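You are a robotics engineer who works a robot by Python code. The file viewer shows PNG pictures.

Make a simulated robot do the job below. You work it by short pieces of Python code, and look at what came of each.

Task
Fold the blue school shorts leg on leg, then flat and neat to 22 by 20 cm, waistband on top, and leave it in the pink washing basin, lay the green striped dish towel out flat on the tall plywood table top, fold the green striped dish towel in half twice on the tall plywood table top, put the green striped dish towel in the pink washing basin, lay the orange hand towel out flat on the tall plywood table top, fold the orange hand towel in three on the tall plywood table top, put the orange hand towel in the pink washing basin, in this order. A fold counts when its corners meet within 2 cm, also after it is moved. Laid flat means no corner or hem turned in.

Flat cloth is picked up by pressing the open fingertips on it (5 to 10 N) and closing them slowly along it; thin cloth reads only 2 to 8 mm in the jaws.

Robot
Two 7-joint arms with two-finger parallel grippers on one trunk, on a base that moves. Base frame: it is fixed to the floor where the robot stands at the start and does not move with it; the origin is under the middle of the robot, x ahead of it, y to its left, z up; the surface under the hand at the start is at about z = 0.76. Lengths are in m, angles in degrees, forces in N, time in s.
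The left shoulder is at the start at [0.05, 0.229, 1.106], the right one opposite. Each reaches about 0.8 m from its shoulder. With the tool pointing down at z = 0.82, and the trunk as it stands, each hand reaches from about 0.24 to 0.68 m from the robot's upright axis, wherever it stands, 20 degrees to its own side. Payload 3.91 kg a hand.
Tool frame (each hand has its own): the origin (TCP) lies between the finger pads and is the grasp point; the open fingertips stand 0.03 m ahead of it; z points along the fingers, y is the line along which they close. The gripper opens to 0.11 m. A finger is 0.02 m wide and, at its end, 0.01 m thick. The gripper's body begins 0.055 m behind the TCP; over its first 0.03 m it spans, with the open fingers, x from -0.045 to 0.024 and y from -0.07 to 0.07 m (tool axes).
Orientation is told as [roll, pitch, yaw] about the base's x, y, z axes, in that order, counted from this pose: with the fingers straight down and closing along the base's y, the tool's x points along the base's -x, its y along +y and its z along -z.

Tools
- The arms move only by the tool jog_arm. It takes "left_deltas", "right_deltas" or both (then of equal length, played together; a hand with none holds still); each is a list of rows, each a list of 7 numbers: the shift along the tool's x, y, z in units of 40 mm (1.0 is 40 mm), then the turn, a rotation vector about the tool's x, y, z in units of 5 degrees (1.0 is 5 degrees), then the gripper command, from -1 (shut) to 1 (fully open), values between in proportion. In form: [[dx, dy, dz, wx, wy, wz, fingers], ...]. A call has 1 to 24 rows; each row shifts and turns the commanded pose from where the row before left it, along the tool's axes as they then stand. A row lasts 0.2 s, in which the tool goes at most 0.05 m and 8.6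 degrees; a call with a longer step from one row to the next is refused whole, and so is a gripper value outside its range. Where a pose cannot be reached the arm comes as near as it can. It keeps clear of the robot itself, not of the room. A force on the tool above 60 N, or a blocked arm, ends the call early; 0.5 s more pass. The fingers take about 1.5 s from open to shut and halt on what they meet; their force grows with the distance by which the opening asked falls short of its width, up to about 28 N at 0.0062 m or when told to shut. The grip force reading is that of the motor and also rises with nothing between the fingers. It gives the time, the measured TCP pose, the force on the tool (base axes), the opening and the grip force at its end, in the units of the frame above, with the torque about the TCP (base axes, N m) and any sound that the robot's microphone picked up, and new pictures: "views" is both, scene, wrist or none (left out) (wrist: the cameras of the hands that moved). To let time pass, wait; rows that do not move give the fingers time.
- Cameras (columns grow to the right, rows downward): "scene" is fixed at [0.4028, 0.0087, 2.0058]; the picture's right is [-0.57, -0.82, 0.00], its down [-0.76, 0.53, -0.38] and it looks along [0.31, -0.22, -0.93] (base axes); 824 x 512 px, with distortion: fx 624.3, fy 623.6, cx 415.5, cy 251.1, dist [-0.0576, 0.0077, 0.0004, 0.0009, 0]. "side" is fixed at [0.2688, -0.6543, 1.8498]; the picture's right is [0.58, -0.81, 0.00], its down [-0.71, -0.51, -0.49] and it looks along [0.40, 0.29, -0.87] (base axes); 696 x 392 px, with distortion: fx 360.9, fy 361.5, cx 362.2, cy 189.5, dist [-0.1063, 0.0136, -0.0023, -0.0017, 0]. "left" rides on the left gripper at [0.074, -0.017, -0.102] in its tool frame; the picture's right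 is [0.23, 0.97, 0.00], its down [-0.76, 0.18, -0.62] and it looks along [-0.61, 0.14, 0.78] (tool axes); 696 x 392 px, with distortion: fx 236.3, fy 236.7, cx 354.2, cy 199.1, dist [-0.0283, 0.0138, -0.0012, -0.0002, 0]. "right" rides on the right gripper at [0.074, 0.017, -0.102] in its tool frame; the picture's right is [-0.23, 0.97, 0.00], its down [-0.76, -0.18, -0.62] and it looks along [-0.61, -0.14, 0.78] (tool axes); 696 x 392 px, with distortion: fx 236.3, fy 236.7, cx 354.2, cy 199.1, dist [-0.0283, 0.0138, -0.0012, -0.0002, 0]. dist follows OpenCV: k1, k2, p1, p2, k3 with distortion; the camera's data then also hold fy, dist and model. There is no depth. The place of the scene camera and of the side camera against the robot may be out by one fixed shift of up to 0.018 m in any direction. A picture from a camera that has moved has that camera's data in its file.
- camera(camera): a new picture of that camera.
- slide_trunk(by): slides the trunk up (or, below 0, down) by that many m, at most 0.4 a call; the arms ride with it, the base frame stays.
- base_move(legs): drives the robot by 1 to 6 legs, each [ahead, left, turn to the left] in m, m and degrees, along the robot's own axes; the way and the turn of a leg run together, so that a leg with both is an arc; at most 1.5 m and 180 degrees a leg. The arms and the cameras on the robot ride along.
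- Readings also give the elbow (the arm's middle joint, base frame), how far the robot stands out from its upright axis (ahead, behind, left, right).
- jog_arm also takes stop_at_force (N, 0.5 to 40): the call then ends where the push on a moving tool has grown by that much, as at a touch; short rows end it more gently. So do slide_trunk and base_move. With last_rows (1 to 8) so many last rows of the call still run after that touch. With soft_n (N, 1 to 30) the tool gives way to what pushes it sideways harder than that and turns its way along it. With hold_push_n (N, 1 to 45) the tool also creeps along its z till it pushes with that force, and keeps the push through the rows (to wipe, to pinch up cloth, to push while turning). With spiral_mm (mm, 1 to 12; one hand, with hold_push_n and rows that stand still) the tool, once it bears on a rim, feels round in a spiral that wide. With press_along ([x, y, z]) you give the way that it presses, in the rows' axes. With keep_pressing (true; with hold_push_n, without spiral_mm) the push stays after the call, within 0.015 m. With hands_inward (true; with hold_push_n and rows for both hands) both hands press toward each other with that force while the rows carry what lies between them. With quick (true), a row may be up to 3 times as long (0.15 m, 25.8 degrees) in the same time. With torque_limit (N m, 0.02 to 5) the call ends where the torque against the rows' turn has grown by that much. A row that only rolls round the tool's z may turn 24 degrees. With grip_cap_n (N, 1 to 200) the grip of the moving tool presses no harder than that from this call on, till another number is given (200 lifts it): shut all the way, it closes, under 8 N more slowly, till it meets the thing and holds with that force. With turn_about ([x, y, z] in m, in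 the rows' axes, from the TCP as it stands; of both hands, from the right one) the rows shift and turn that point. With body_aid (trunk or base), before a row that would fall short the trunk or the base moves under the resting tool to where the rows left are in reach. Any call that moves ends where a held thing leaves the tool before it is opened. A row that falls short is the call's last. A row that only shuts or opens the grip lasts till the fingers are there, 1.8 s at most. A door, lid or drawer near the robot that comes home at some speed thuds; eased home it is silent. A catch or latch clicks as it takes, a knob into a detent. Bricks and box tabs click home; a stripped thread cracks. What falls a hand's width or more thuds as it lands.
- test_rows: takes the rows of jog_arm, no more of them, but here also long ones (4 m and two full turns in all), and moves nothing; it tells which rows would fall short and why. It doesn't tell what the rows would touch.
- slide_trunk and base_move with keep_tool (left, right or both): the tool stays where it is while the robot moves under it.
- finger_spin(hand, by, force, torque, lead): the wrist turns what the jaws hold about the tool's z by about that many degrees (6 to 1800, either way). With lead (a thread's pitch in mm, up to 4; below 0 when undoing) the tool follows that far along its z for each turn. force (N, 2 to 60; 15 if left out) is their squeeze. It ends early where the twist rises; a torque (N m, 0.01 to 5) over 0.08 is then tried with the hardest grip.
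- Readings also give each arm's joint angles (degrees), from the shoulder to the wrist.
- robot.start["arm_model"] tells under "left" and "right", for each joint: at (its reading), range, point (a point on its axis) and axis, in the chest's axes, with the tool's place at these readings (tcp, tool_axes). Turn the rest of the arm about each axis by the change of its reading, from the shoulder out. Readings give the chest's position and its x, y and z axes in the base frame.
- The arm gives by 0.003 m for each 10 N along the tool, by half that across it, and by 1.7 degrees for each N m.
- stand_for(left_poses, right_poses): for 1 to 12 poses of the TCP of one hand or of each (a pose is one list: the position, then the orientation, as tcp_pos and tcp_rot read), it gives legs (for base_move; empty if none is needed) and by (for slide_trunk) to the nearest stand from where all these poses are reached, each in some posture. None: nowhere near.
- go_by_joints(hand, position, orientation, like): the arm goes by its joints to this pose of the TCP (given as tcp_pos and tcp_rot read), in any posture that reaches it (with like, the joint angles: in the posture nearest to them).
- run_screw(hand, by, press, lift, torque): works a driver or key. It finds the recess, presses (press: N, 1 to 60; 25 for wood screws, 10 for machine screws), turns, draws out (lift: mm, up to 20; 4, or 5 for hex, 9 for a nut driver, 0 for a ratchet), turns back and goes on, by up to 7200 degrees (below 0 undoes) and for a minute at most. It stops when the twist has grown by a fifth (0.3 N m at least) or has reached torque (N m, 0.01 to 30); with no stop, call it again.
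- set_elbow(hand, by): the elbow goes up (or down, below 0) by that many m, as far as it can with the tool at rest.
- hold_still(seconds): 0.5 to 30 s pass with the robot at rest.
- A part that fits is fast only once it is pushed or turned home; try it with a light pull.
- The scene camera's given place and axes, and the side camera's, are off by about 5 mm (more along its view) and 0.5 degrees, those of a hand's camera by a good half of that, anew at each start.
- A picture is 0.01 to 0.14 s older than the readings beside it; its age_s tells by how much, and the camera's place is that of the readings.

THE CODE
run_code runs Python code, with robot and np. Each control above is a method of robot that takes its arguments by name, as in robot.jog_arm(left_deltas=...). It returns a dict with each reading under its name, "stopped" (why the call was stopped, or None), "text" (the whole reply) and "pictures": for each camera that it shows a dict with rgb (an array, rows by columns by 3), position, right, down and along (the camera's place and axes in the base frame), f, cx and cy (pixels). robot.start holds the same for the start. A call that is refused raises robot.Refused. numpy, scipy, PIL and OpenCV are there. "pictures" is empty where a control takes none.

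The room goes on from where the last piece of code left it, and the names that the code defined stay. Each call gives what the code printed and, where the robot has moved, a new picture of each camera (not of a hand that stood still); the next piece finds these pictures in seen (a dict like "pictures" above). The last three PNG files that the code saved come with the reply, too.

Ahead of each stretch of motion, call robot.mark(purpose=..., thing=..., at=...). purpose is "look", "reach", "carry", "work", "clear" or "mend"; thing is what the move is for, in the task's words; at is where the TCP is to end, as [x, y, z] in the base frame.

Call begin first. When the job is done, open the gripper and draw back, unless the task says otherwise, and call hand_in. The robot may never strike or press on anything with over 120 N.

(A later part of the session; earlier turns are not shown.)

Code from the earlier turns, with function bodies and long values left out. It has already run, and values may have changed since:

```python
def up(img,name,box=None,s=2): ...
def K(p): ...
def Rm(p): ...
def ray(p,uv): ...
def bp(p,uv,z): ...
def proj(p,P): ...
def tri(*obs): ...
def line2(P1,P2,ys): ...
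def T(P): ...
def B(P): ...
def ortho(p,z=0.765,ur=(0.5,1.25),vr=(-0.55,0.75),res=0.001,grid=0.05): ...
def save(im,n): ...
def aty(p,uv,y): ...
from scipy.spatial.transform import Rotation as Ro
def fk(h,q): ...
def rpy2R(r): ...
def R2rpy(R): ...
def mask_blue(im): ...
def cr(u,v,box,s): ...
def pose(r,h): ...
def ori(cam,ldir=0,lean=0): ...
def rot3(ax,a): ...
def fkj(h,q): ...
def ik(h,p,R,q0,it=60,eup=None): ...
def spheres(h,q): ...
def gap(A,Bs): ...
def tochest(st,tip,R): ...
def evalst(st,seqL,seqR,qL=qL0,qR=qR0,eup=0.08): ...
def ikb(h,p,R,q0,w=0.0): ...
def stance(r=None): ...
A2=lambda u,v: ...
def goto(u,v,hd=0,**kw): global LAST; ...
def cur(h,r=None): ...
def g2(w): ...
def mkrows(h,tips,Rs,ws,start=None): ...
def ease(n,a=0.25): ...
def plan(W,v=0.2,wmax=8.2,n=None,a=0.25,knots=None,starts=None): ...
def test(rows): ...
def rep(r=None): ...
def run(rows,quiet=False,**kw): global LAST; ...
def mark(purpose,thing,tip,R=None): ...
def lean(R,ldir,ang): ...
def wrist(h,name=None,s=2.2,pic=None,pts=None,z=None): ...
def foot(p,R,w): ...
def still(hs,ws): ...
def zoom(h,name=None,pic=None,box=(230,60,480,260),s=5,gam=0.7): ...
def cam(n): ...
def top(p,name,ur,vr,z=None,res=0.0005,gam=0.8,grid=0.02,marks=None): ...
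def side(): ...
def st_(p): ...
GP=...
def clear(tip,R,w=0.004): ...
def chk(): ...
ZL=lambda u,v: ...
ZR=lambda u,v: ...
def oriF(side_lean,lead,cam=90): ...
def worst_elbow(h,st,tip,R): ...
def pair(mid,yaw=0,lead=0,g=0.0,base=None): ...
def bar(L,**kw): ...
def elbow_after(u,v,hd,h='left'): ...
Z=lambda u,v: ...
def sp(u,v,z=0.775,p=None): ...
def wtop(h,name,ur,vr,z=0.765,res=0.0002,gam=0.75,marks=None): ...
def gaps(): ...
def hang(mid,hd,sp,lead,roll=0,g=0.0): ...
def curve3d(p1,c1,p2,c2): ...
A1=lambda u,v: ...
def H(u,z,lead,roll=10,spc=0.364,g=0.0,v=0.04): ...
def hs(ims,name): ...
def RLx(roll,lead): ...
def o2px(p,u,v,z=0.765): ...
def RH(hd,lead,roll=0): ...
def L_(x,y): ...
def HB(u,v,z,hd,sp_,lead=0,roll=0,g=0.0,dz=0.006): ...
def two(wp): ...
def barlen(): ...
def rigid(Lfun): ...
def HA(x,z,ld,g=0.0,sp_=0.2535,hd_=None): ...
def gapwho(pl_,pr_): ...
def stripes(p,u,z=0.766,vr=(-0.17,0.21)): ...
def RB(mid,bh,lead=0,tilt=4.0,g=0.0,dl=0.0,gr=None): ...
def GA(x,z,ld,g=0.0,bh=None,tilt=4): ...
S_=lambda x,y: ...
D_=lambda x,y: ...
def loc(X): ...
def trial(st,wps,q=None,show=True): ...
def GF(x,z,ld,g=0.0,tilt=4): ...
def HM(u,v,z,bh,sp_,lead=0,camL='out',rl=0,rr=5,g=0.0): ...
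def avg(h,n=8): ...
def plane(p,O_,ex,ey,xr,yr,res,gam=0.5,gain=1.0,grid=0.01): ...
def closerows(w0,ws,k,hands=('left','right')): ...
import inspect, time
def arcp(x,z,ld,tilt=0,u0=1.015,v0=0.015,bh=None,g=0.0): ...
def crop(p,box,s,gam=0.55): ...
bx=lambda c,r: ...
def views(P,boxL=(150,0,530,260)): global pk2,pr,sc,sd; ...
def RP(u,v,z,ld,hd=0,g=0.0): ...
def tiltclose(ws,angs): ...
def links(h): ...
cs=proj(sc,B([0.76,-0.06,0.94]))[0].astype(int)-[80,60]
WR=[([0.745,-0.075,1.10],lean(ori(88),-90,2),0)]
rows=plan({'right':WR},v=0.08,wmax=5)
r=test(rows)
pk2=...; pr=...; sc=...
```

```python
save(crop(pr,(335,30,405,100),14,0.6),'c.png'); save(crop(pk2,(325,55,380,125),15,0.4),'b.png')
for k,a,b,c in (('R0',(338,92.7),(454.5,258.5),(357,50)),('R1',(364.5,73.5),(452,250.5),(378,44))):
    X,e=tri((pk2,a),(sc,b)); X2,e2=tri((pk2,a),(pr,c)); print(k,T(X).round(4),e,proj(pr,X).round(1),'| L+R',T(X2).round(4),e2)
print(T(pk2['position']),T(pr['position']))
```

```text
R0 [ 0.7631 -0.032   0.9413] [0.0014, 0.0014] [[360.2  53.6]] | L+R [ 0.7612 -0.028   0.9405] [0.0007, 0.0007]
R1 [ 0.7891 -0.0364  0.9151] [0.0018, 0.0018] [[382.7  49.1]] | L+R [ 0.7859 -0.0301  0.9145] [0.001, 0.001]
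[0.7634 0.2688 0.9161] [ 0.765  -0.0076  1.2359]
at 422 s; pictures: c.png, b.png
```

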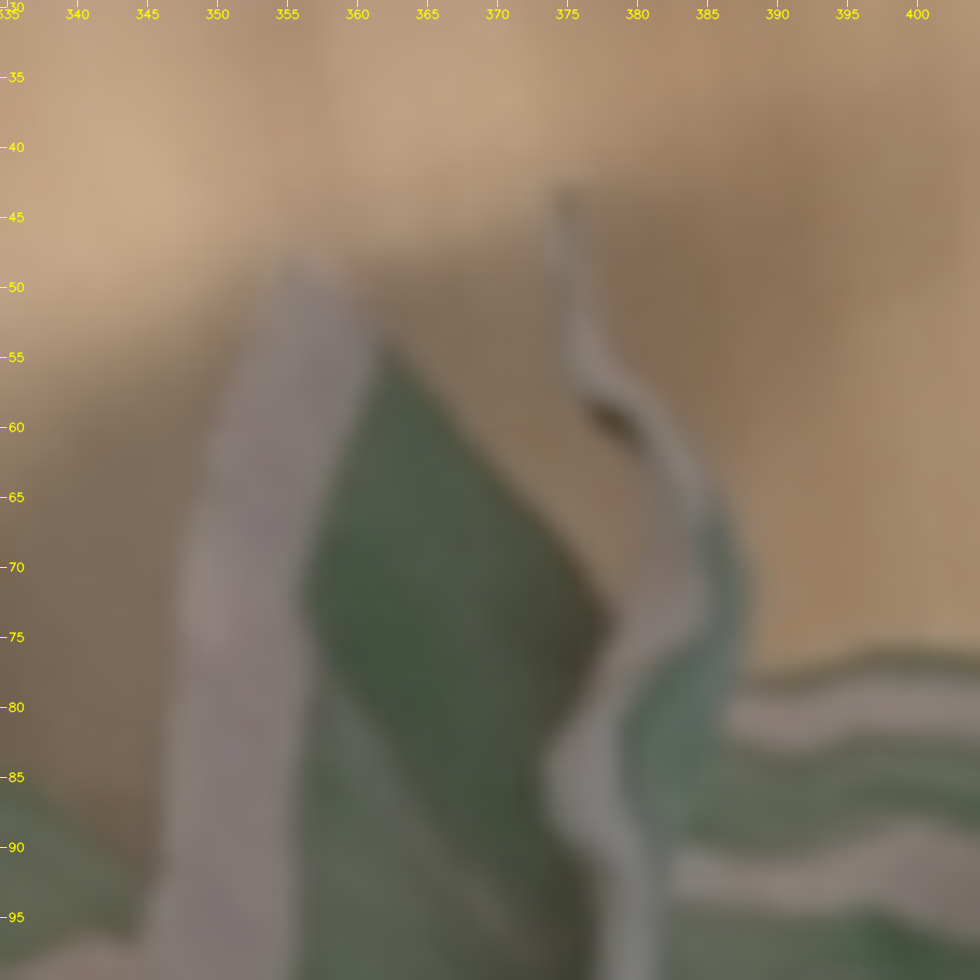

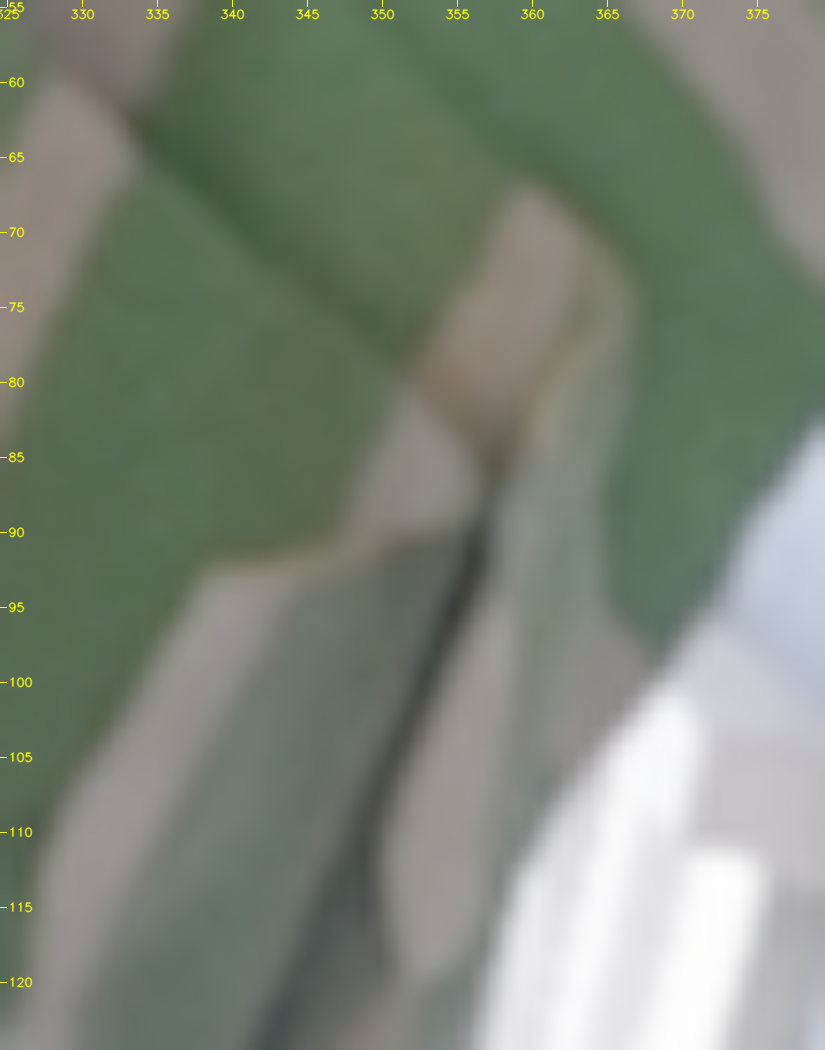

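```python
nz=lambda a:np.array(a,float)/np.linalg.norm(a)
e_=nz([0.10,-0.96,-0.25]); hu=nz(np.array([0,0,1.])-e_*e_[2]); n_=np.cross(hu,e_); n_*=np.sign(n_[0])
def Rroll(a):
    a=np.radians(a); y=n_*np.cos(a)-hu*np.sin(a); return np.array([np.cross(y,e_),y,e_]).T
RK=Rroll(42); C0_=np.array([0.762,-0.029,0.941]); C1_=np.array([0.786,-0.031,0.915])
# pad centre of the near finger: its upper edge touches R0 16 mm above the bottom edge
U=C0_+hu*0.016; PadN=U+RK[:,0]*0.010
print('R1 corner in pad axes (x,y,z):',(C1_-PadN)@RK)
wK=0.075; pre=PadN+RK[:,1]*(wK/2-0.008)-e_*0.022
W={'left':[(pre,RK,wK)]}
rows=plan(W,v=0.12); r=test(rows); gaps(); chk(); ok=links('left')
if 'every row' in r['text'] and ok>0.02:
    mark('mend','green striped dish towel',pre,RK); run(rows)
    pk3=avg('left',12); pr=avg('right',4); sc=avg('scene',3)
    save(crop(pk3,(250,50,450,200),6,0.45),'b.png')
    for k,C in (('R0',C0_),('R1',C1_)): print(k,proj(pk3,B(C)).round(1))
```

```text
R1 corner in pad axes (x,y,z): [0.0039 0.0444 0.0109]
7 rows: every row is in reach
gap min 0.146 ik err 0.0 end q [ 58.  50. -75. 117. -62.  24. 169.] [117.  33. -82. 104. -61. 103. -11.]
left body over table 0.116 to basin 0.057 top 1.054
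left links to basin 0.097 table 0.169 shelf 0.309 vmax 0.51
left tip [ 0.7759 -0.0034  0.9361] z [ 0.11 -0.96 -0.25] x [-0.68  0.11 -0.72] w 0.0745 gf 0.1 F [-1.7  0.5  0.6] q [57, 49, -74, 117, -62, 24, 169] elb [0.61 0.47 0.99]
right tip [ 0.7453 -0.0756  1.1002] z [ 0.    0.04 -1.  ] x [0.03 1.   0.04] w 0.0041 gf 9.5 F [-0.   0.4 -0.5] q [117, 33, -82, 104, -61, 103, -11] elb [ 0.66 -0.36  1.23]
stance [ 0.3735  0.0202 -0.0136  1.1067] t 424.9 stopped None
["left joints allow a turn about the tool's z of: [350.0, -110.0]"]
frame diff 2.66
frame diff 2.83
frame diff 1.62
R0 [[327.8 135.9]]
R1 [[374.6 136.8]]
at 425 s; pictures: scene, left, side, b.png
```

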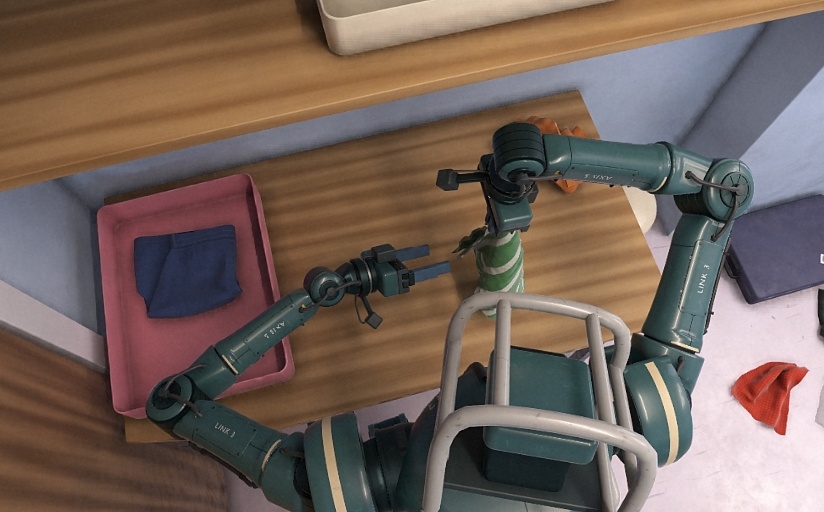

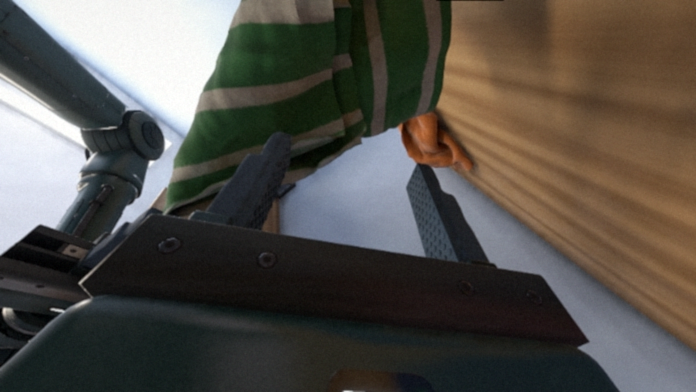

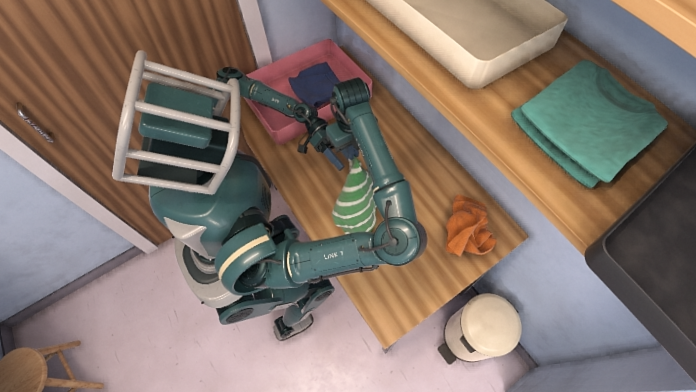

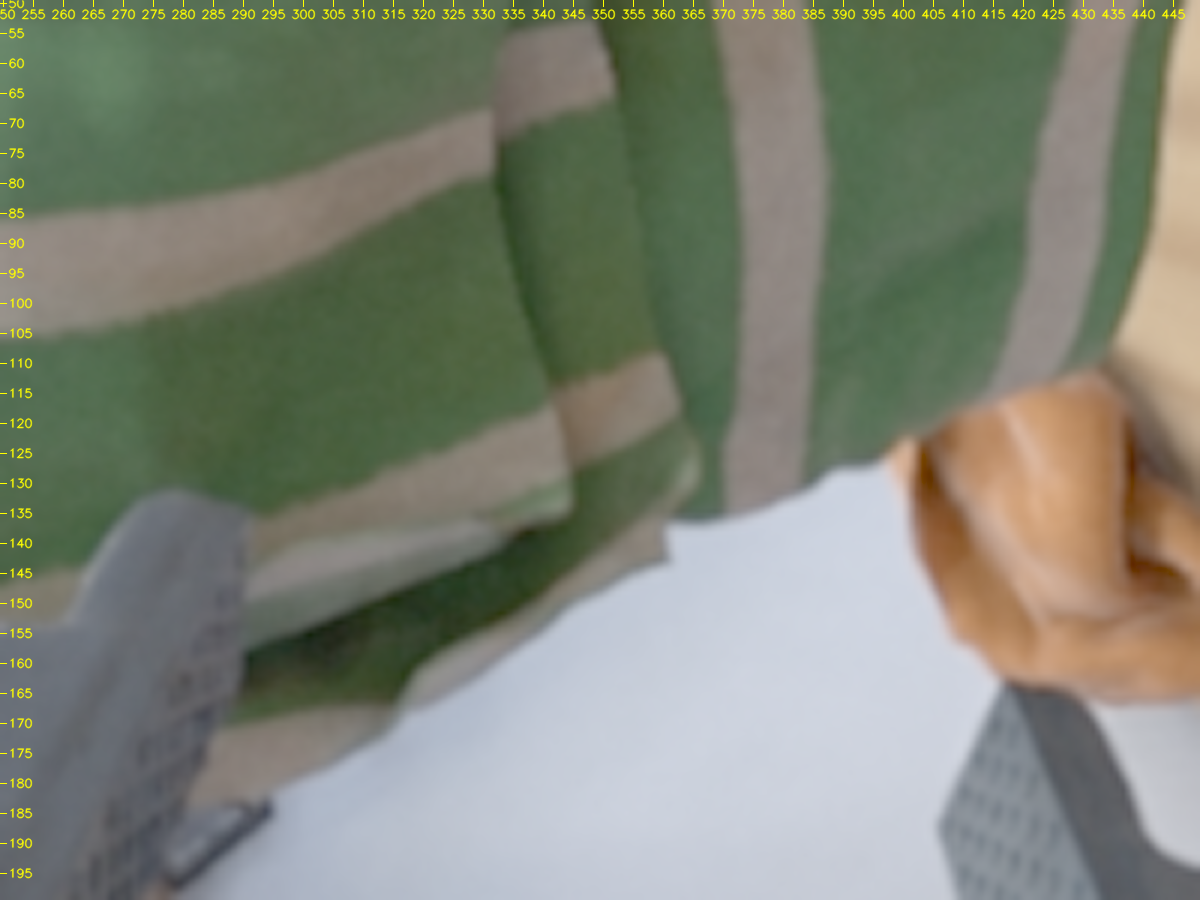

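```python
pts={'R0':((329,135.5),(338,92.7),(355.5,48),(454.5,258.5)),'R1':((361,143),None,(374.5,43.3),(452,250.5)),
     'R0 s2':((343.5,123),(354,83),None,None),'R1 s2':((361.5,114),(361.5,68.5),None,None),'R0 s3':((332,74),(331,62),None,None),'R1 s3':((350,60),(337,45),None,None)}
Q={}
for k,(a,b,c,d) in pts.items():
    ob=[(pk3,a)]+([(pk2,b)] if b else [])+([(pr,c)] if c else [])
    X,e=tri(*ob); Q[k]=T(X); print(k,Q[k].round(4),e,'in flap axes (hem up, n, e):',((Q[k]-C0_)@np.array([hu,n_,e_]).T).round(4),proj(pk2,X).round(1))
print(hu,n_,e_)
```

```text
R0 [ 0.7608 -0.0257  0.9402] [0.0003, 0.0011, 0.0013] in flap axes (hem up, n, e): [-0.0017 -0.0009 -0.0031] [[337.1  92.3]]
R1 [ 0.7809 -0.0276  0.9257] [0.0004, 0.0004] in flap axes (hem up, n, e): [-0.0146  0.019   0.0044] [[357.1  83. ]]
R0 s2 [ 0.7797 -0.0739  0.9277] [0.0004, 0.0004] in flap axes (hem up, n, e): [-0.0012  0.0129  0.0483] [[354.1  82.7]]
R1 s2 [ 0.7856 -0.0788  0.9097] [0.0001, 0.0001] in flap axes (hem up, n, e): [-0.0173  0.0183  0.0581] [[361.5  68.6]]
R0 s3 [ 0.7455 -0.0848  0.9111] [0.0001, 0.0001] in flap axes (hem up, n, e): [-0.0154 -0.0222  0.0595] [[331.   61.9]]
R1 s3 [ 0.7491 -0.098   0.8905] [0.0004, 0.0004] in flap axes (hem up, n, e): [-0.032  -0.02    0.0778] [[337.1  45.3]]
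[ 0.026  -0.2494  0.9681] [ 0.9946  0.1036 -0.    ] [ 0.1003 -0.9628 -0.2507]
at 425 s; pictures: none, as the robot has not moved
```

```python
RK=Rroll(33); RK=Ro.from_rotvec(hu*np.radians(8)*np.sign(np.cross(hu,RK[:,1])@e_)).as_matrix()@RK
U=Q['R0']+hu*0.0145; PadN=U+RK[:,0]*0.010
for k in ('R0','R1'): print(k,((Q[k]-PadN)@RK).round(4))
wK=0.056; ins=PadN+RK[:,1]*(wK/2-0.008)+RK[:,2]*0.027; fin=PadN+RK[:,1]*0.002+RK[:,2]*0.027
W={'left':[(ins,RK,wK)]}
rows=plan(W,v=0.07); r=test(rows); gaps()
if 'every row' in r['text']:
    mark('mend','green striped dish towel',fin,RK); run(rows,quiet=True)
    tl,Rl=cur('left')
    W={'left':[(ins+(fin-ins)*0.62,RK,0.022)]}
    rows=plan(W,n=6,a=0.0); run(rows)
    pk4=avg('left',12); pr=avg('right',6)
    save(crop(pk4,(280,90,420,220),8,0.42),'b.png'); save(crop(pr,(320,20,420,110),11,0.6),'c.png')
```

```text
R0 [0.0022 0.0079 0.    ]
R1 [0.0018 0.0323 0.0046]
4 rows: every row is in reach
gap min 0.12 ik err 0.0 end q [ 56.  39. -72. 109. -61.  32. 158.] [117.  33. -82. 104. -61. 103. -11.]
left tip [ 0.7626 -0.052   0.9344] z [-0.04 -0.97 -0.25] x [-0.57  0.23 -0.79] w 0.0201 gf 0.0 F [-1.4 -0.2  0.9] q [58, 39, -74, 111, -62, 31, 160] elb [0.64 0.43 0.98]
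right tip [ 0.7454 -0.0755  1.1002] z [ 0.    0.04 -1.  ] x [0.03 1.   0.04] w 0.0041 gf 10.0 F [ 0.1  0.4 -0.4] q [117, 33, -82, 104, -61, 103, -11] elb [ 0.66 -0.36  1.23]
stance [ 0.3735  0.0202 -0.0136  1.1067] t 428.1 stopped None
["left joints allow a turn about the tool's z of: [340.0, -120.0]"]
frame diff 2.86
frame diff 1.68
at 428 s; pictures: scene, left, side, b.png, c.png
```

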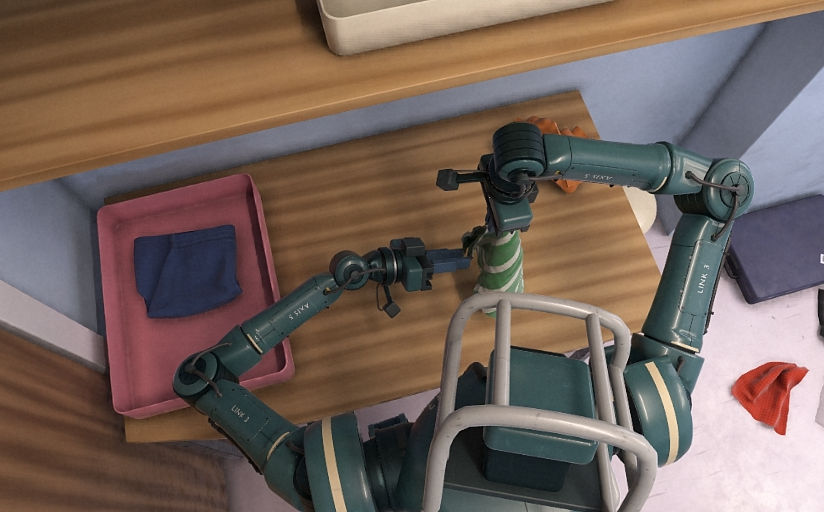

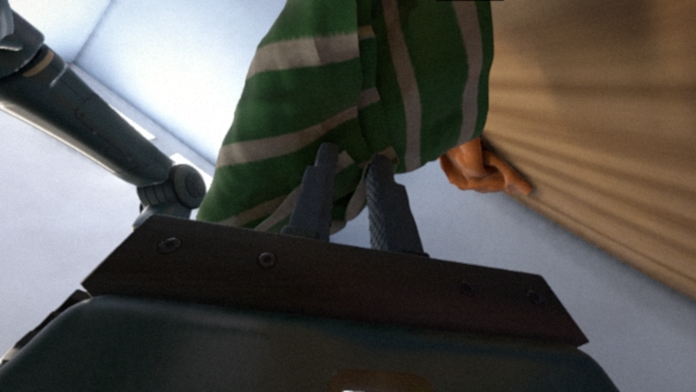

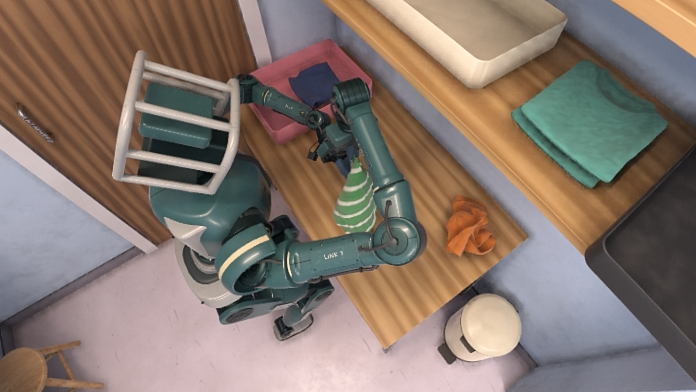

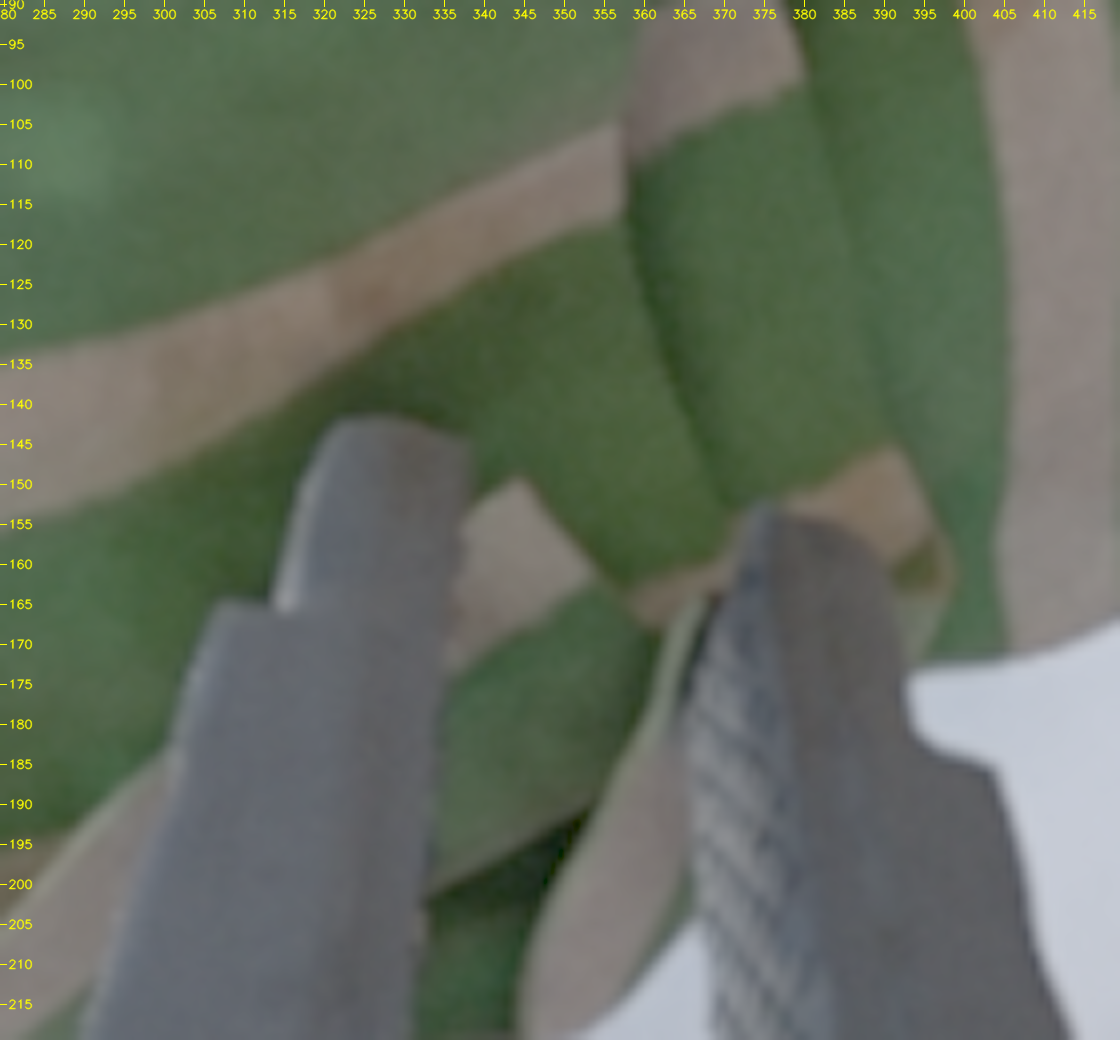

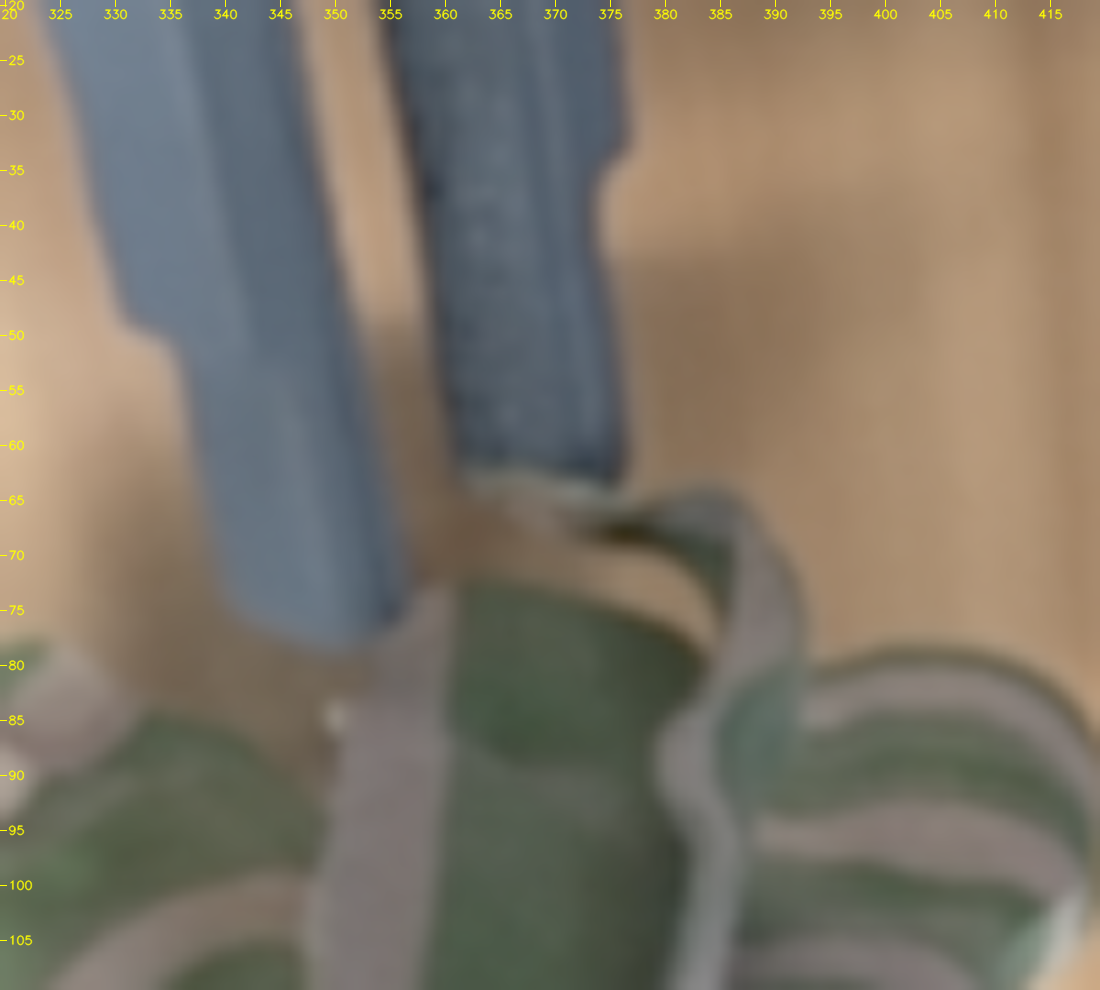

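```python
wK=0.086; pre=PadN+RK[:,1]*0.016-RK[:,2]*0.008
W={'left':[(pre,RK,wK)]}
rows=plan(W,n=6,a=0.1); r=test(rows)
mark('mend','green striped dish towel',pre,RK); run(rows)
time.sleep(1.0)
pk4=avg('left',12); pr=avg('right',6)
save(crop(pk4,(240,80,440,230),6,0.42),'b.png'); save(crop(pr,(310,20,420,110),11,0.6),'c.png')
for k in ('R0','R1'): print(k,proj(pk4,B(Q[k])).round(1),proj(pr,B(Q[k])).round(1))
```

```text
6 rows: every row is in reach
left tip [ 0.7681 -0.0181  0.9396] z [-0.04 -0.97 -0.25] x [-0.57  0.23 -0.79] w 0.0857 gf 0.1 F [-1.5 -0.3  1. ] q [56, 44, -70, 112, -57, 35, 155] elb [0.62 0.45 0.98]
right tip [ 0.7454 -0.0754  1.1002] z [ 0.    0.04 -1.  ] x [0.03 1.   0.04] w 0.0041 gf 9.7 F [-0.   0.3 -0.4] q [117, 33, -82, 104, -61, 103, -11] elb [ 0.66 -0.36  1.23]
stance [ 0.3735  0.0202 -0.0136  1.1067] t 429.7 stopped None
["left joints allow a turn about the tool's z of: [340.0, -110.0]"]
frame diff 2.29
frame diff 4.6
R0 [[344.  150.6]] [[356.7  47.6]]
R1 [[379.2 155.5]] [[374.8  43.1]]
at 431 s; pictures: scene, left, side, b.png, c.png
```

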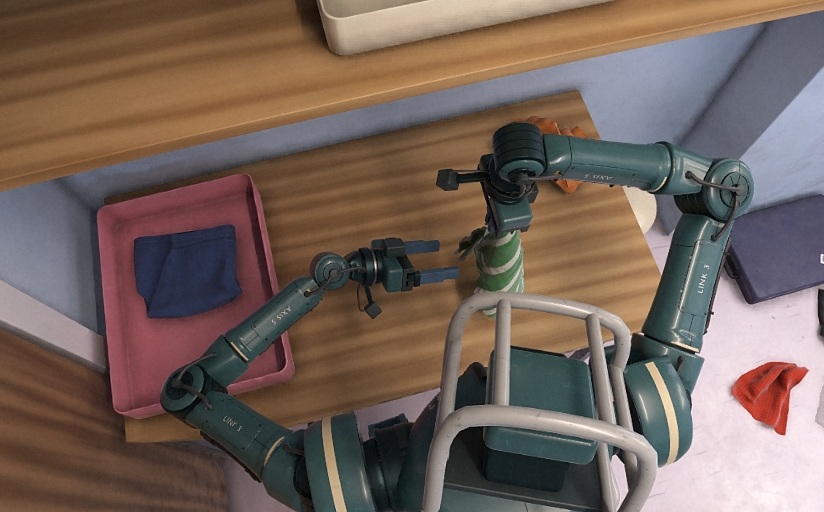

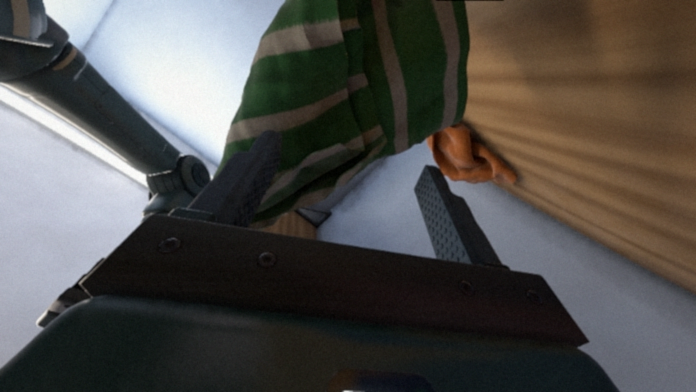

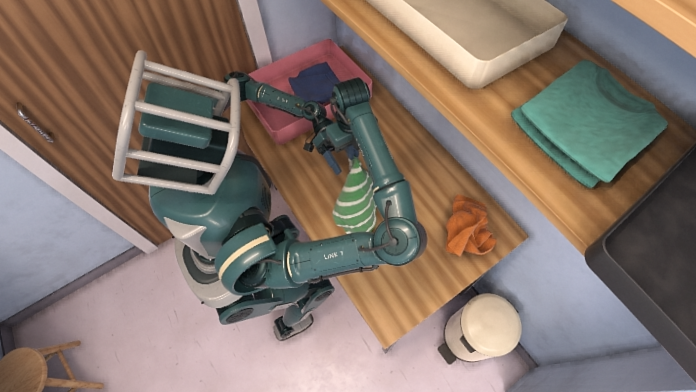

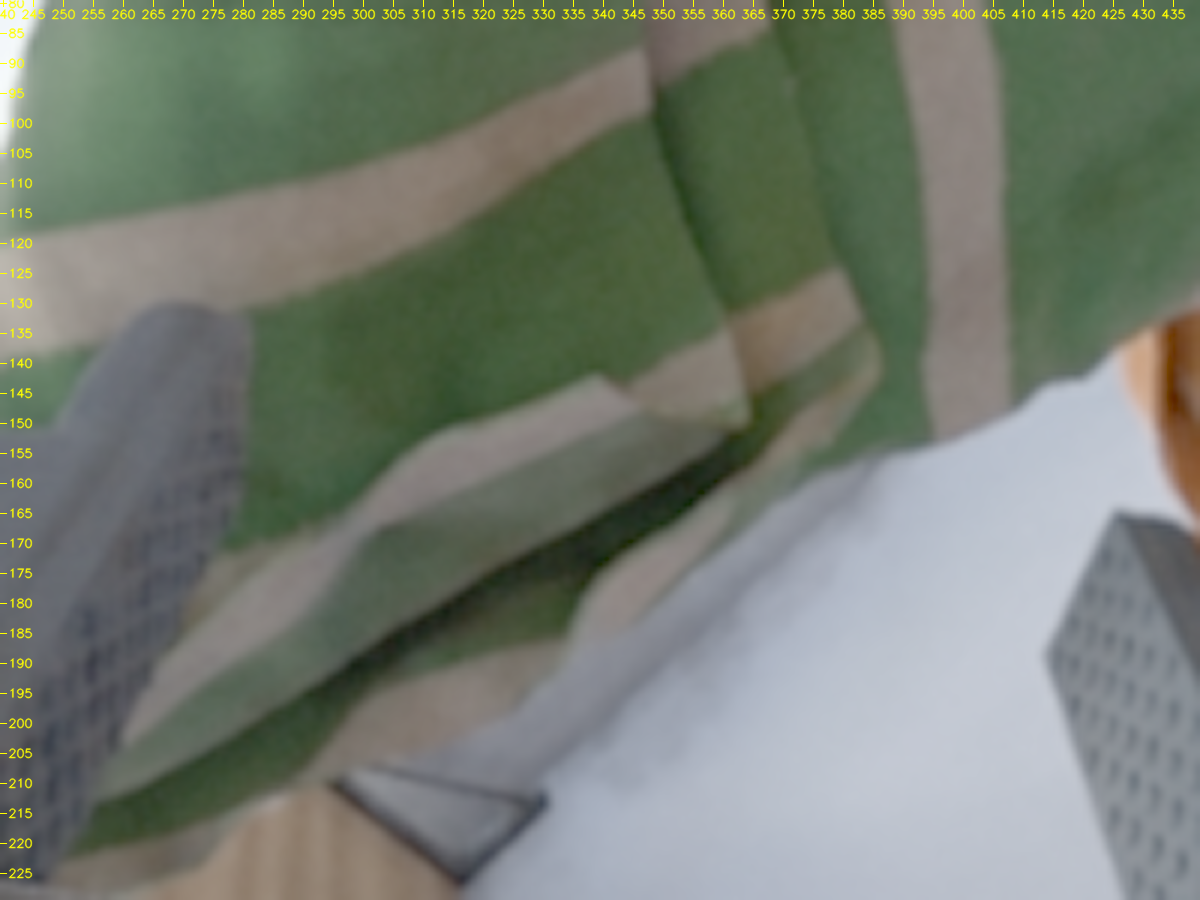

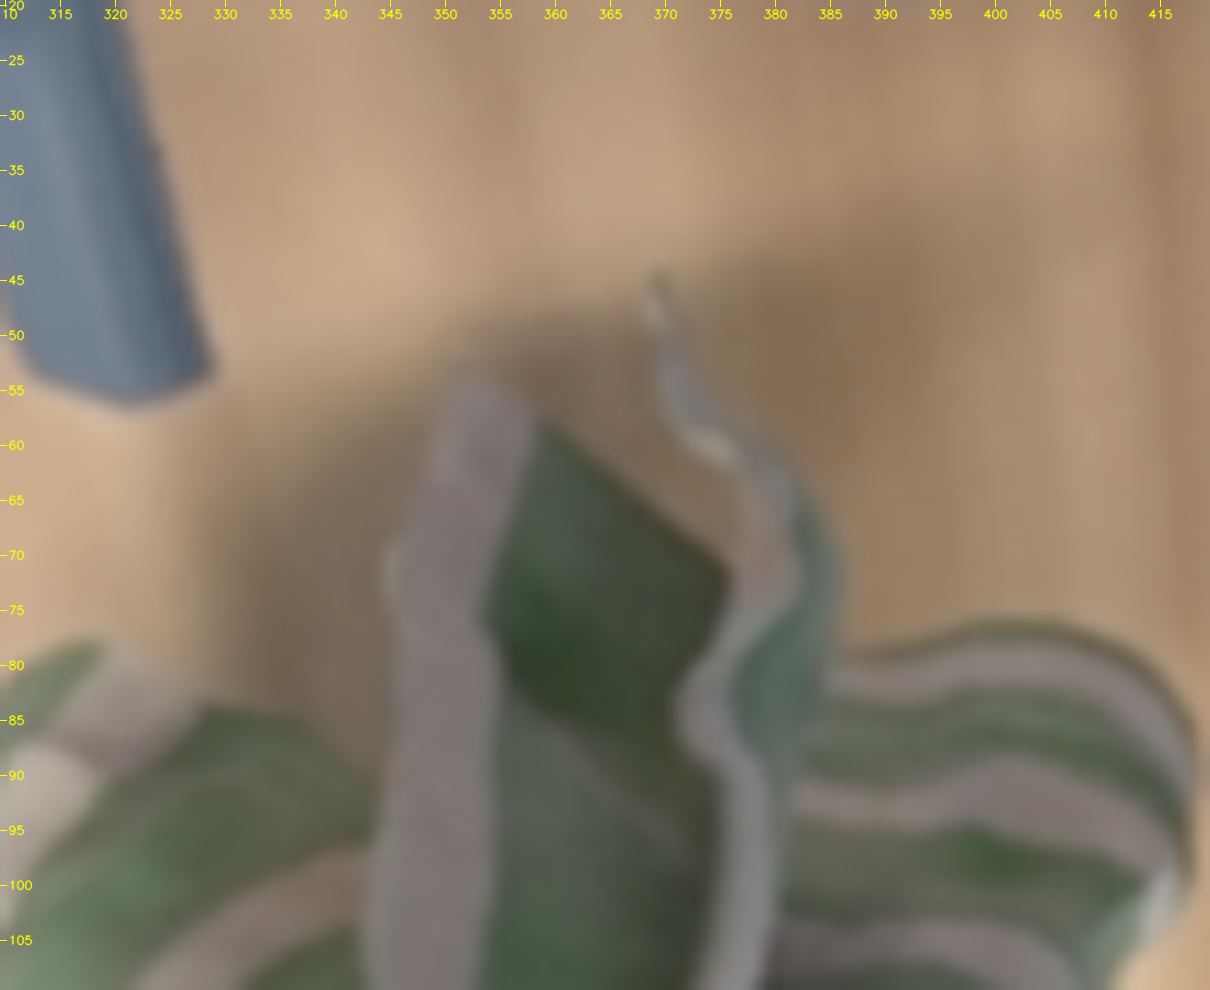

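```python
for k,a,c in (('R0',(339,142),(351.5,53)),('R1',(372,153.5),(369.3,44.5))):
    X,e=tri((pk4,a),(pr,c)); Q[k]=T(X); print(k,Q[k].round(4),e)
U=Q['R0']+hu*0.0145; PadN=U+RK[:,0]*0.010
for k in ('R0','R1'): print(k,((Q[k]-PadN)@RK).round(4))
ins=PadN+RK[:,1]*0.018+RK[:,2]*0.027
rows=plan({'left':[(ins,RK,wK)]},v=0.06); r=test(rows)
mark('mend','green striped dish towel',ins,RK); run(rows)
pk4=avg('left',12); pr=avg('right',6)
save(crop(pk4,(240,100,440,250),6,0.42),'b.png'); save(crop(pr,(300,15,420,110),10,0.6),'c.png')
for k in ('R0','R1'): print(k,proj(pk4,B(Q[k])).round(1),proj(pr,B(Q[k])).round(1))
```

```text
R0 [ 0.7547 -0.029   0.9388] [0.0006, 0.0006]
R1 [ 0.7753 -0.0269  0.9283] [0.0007, 0.0007]
R0 [0.0022 0.0079 0.    ]
R1 [-0.0007  0.031  -0.0002]
4 rows: every row is in reach
left tip [ 0.7635 -0.0551  0.9285] z [-0.04 -0.97 -0.25] x [-0.56  0.23 -0.8 ] w 0.0857 gf 0.0 F [-1.4 -0.1  1.1] q [57, 39, -74, 111, -62, 30, 159] elb [0.64 0.43 0.97]
right tip [ 0.7454 -0.0755  1.1002] z [ 0.    0.04 -1.  ] x [0.03 1.   0.04] w 0.0041 gf 9.6 F [ 0.1  0.3 -0.4] q [117, 33, -82, 104, -61, 103, -11] elb [ 0.66 -0.36  1.23]
stance [ 0.3736  0.0201 -0.0136  1.1067] t 431.7 stopped None
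["left joints allow a turn about the tool's z of: [340.0, -120.0]"]
frame diff 2.06
frame diff 2.94
R0 [[337.5 178.9]] [[351.9  52.6]]
R1 [[377.6 191.1]] [[369.7  44. ]]
at 432 s; pictures: scene, left, side, b.png, c.png
```

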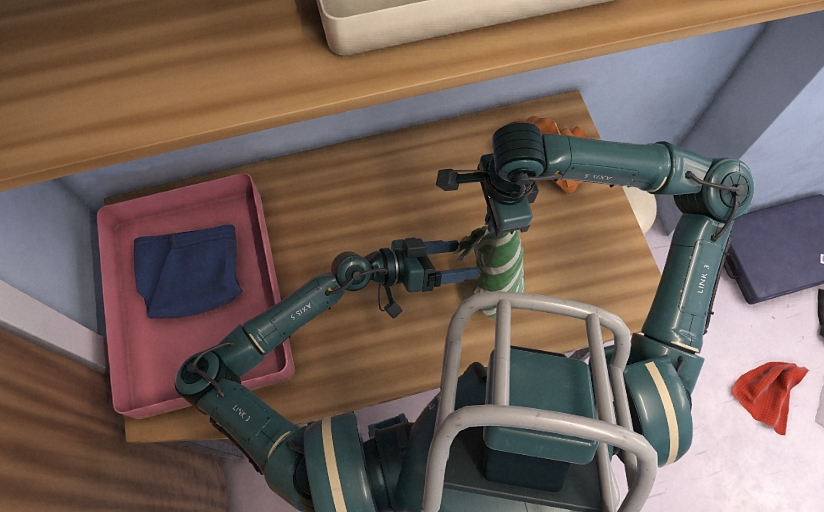

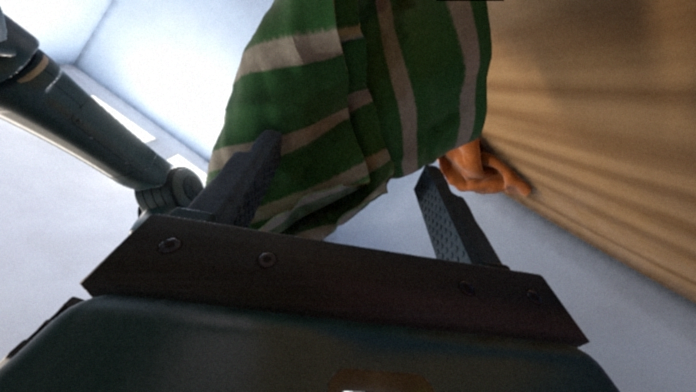

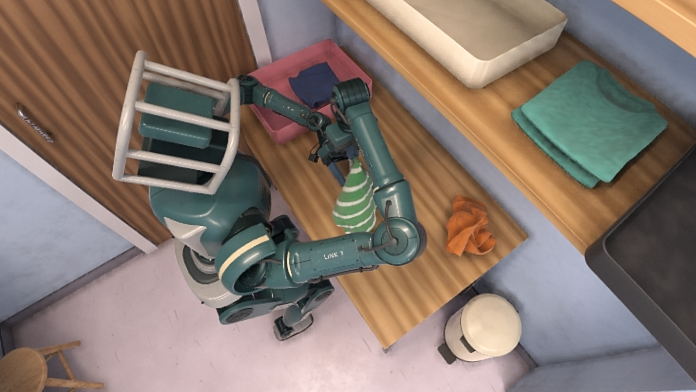

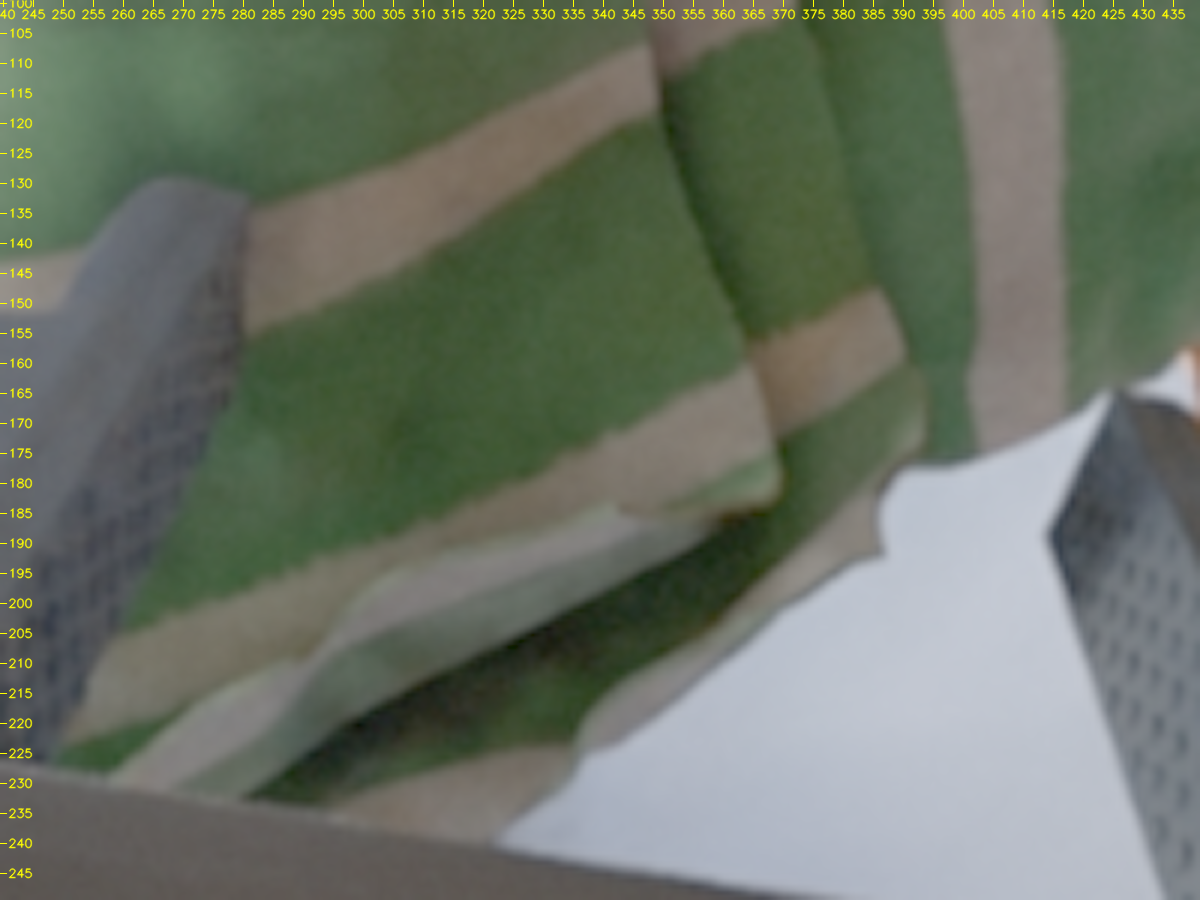

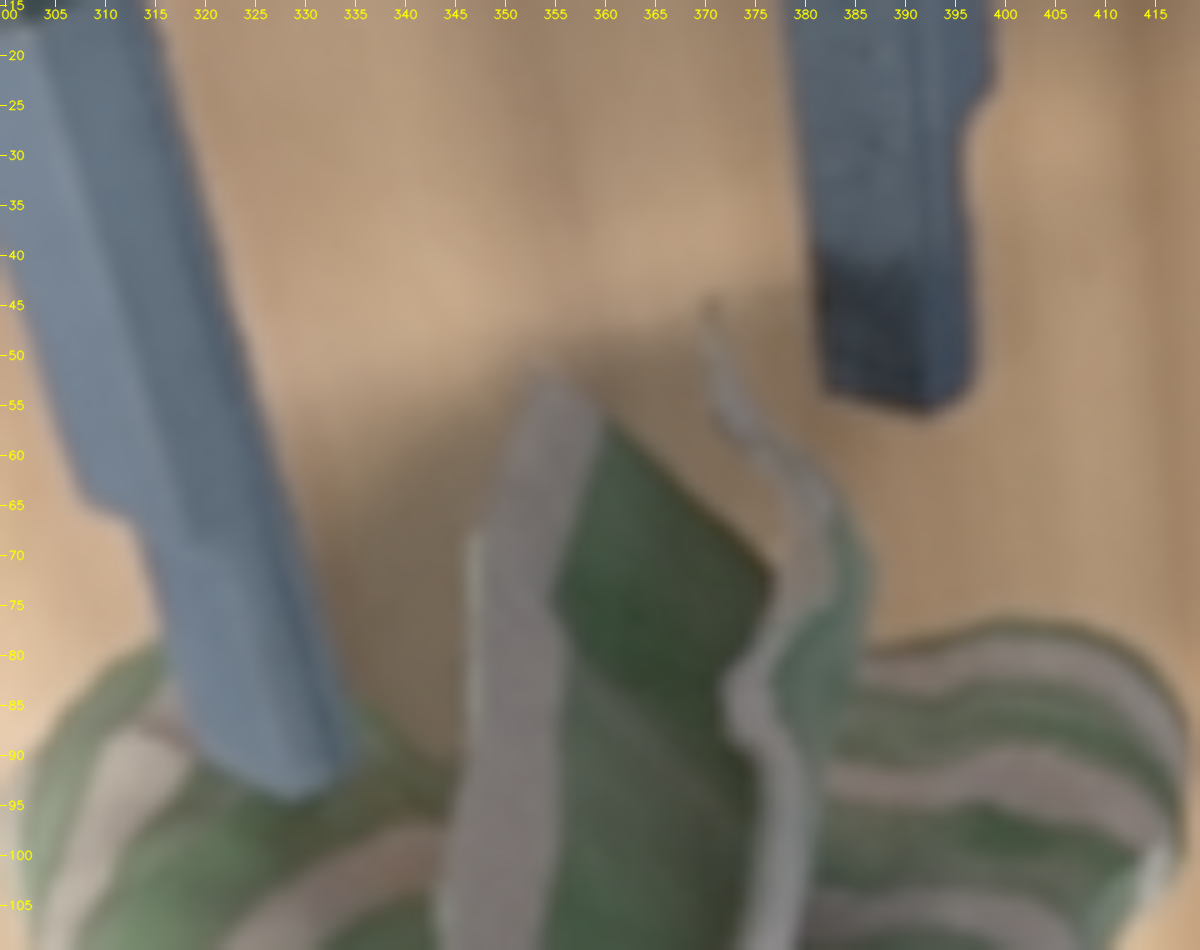

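```python
tl,Rl=cur('left')
for k,a,c in (('R0',(342,183.5),(354,50.5)),('R1',(387,191.5),(370.7,44.3))):
    X,e=tri((pk4,a),(pr,c)); Q[k]=T(X); print(k,Q[k].round(4),e,'tool',((Q[k]-tl)@Rl).round(4))
q0=(Q['R0']-tl)@Rl; q1=(Q['R1']-tl)@Rl
dx=max(q0[0],q1[0])-0.005; yN=q0[1]-0.009      # where the near pad is to end
ws=np.array([0.078,0.070,0.062,0.054,0.046,0.039,0.032,0.026,0.020,0.014])
yn=np.interp(ws,[0.014,0.05,0.0857],[yN+0.002,yN-0.002,-0.0428])
tips=np.array([tl+Rl@[dx*min(1,(i+1)/3),y+w/2,0] for i,(y,w) in enumerate(zip(yn,ws))])
rows={'left':mkrows('left',tips,np.array([Rl]*len(ws)),np.r_[0.0857,ws[:-1]],None)}; rows['left'].append([0,0,0,0,0,0,g2(0.014)]); print(dx,yN,np.round(rows['left'],2)[:,[0,1,6]].T)
run(rows)
pk4=avg('left',12); pr=avg('right',6)
save(crop(pk4,(290,120,420,235),9,0.4),'b.png'); save(crop(pr,(320,15,410,100),12,0.6),'c.png')
```

```text
R0 [ 0.7575 -0.0277  0.9387] [0.0002, 0.0002] tool [ 0.0015 -0.0076 -0.0289]
R1 [ 0.7777 -0.027   0.9248] [0.0015, 0.0015] tool [ 0.0014  0.0169 -0.0269]
-0.0035309790047489695 -0.016550351119068996 [[-0.03 -0.03 -0.03 -0.    0.    0.    0.   -0.   -0.    0.    0.  ]
 [ 0.04  0.04  0.04  0.04 -0.02 -0.07 -0.07 -0.06 -0.06 -0.06  0.  ]
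 [ 0.56  0.42  0.27  0.13 -0.02 -0.16 -0.29 -0.42 -0.53 -0.64 -0.75]]
left tip [ 0.7594 -0.0557  0.9354] z [-0.04 -0.97 -0.25] x [-0.56  0.23 -0.8 ] w 0.0119 gf 0.0 F [-1.6 -0.   0.7] q [59, 39, -75, 112, -62, 30, 160] elb [0.64 0.43 0.98]
right tip [ 0.7453 -0.0756  1.1002] z [ 0.    0.04 -1.  ] x [0.03 1.   0.04] w 0.0041 gf 9.5 F [ 0.2  0.4 -0.4] q [117, 33, -82, 104, -61, 103, -11] elb [ 0.66 -0.36  1.23]
stance [ 0.3735  0.0202 -0.0136  1.1067] t 434.6 stopped None
["left joints allow a turn about the tool's z of: [340.0, -120.0]"]
frame diff 2.29
frame diff 10.3
at 435 s; pictures: scene, left, side, b.png, c.png
```

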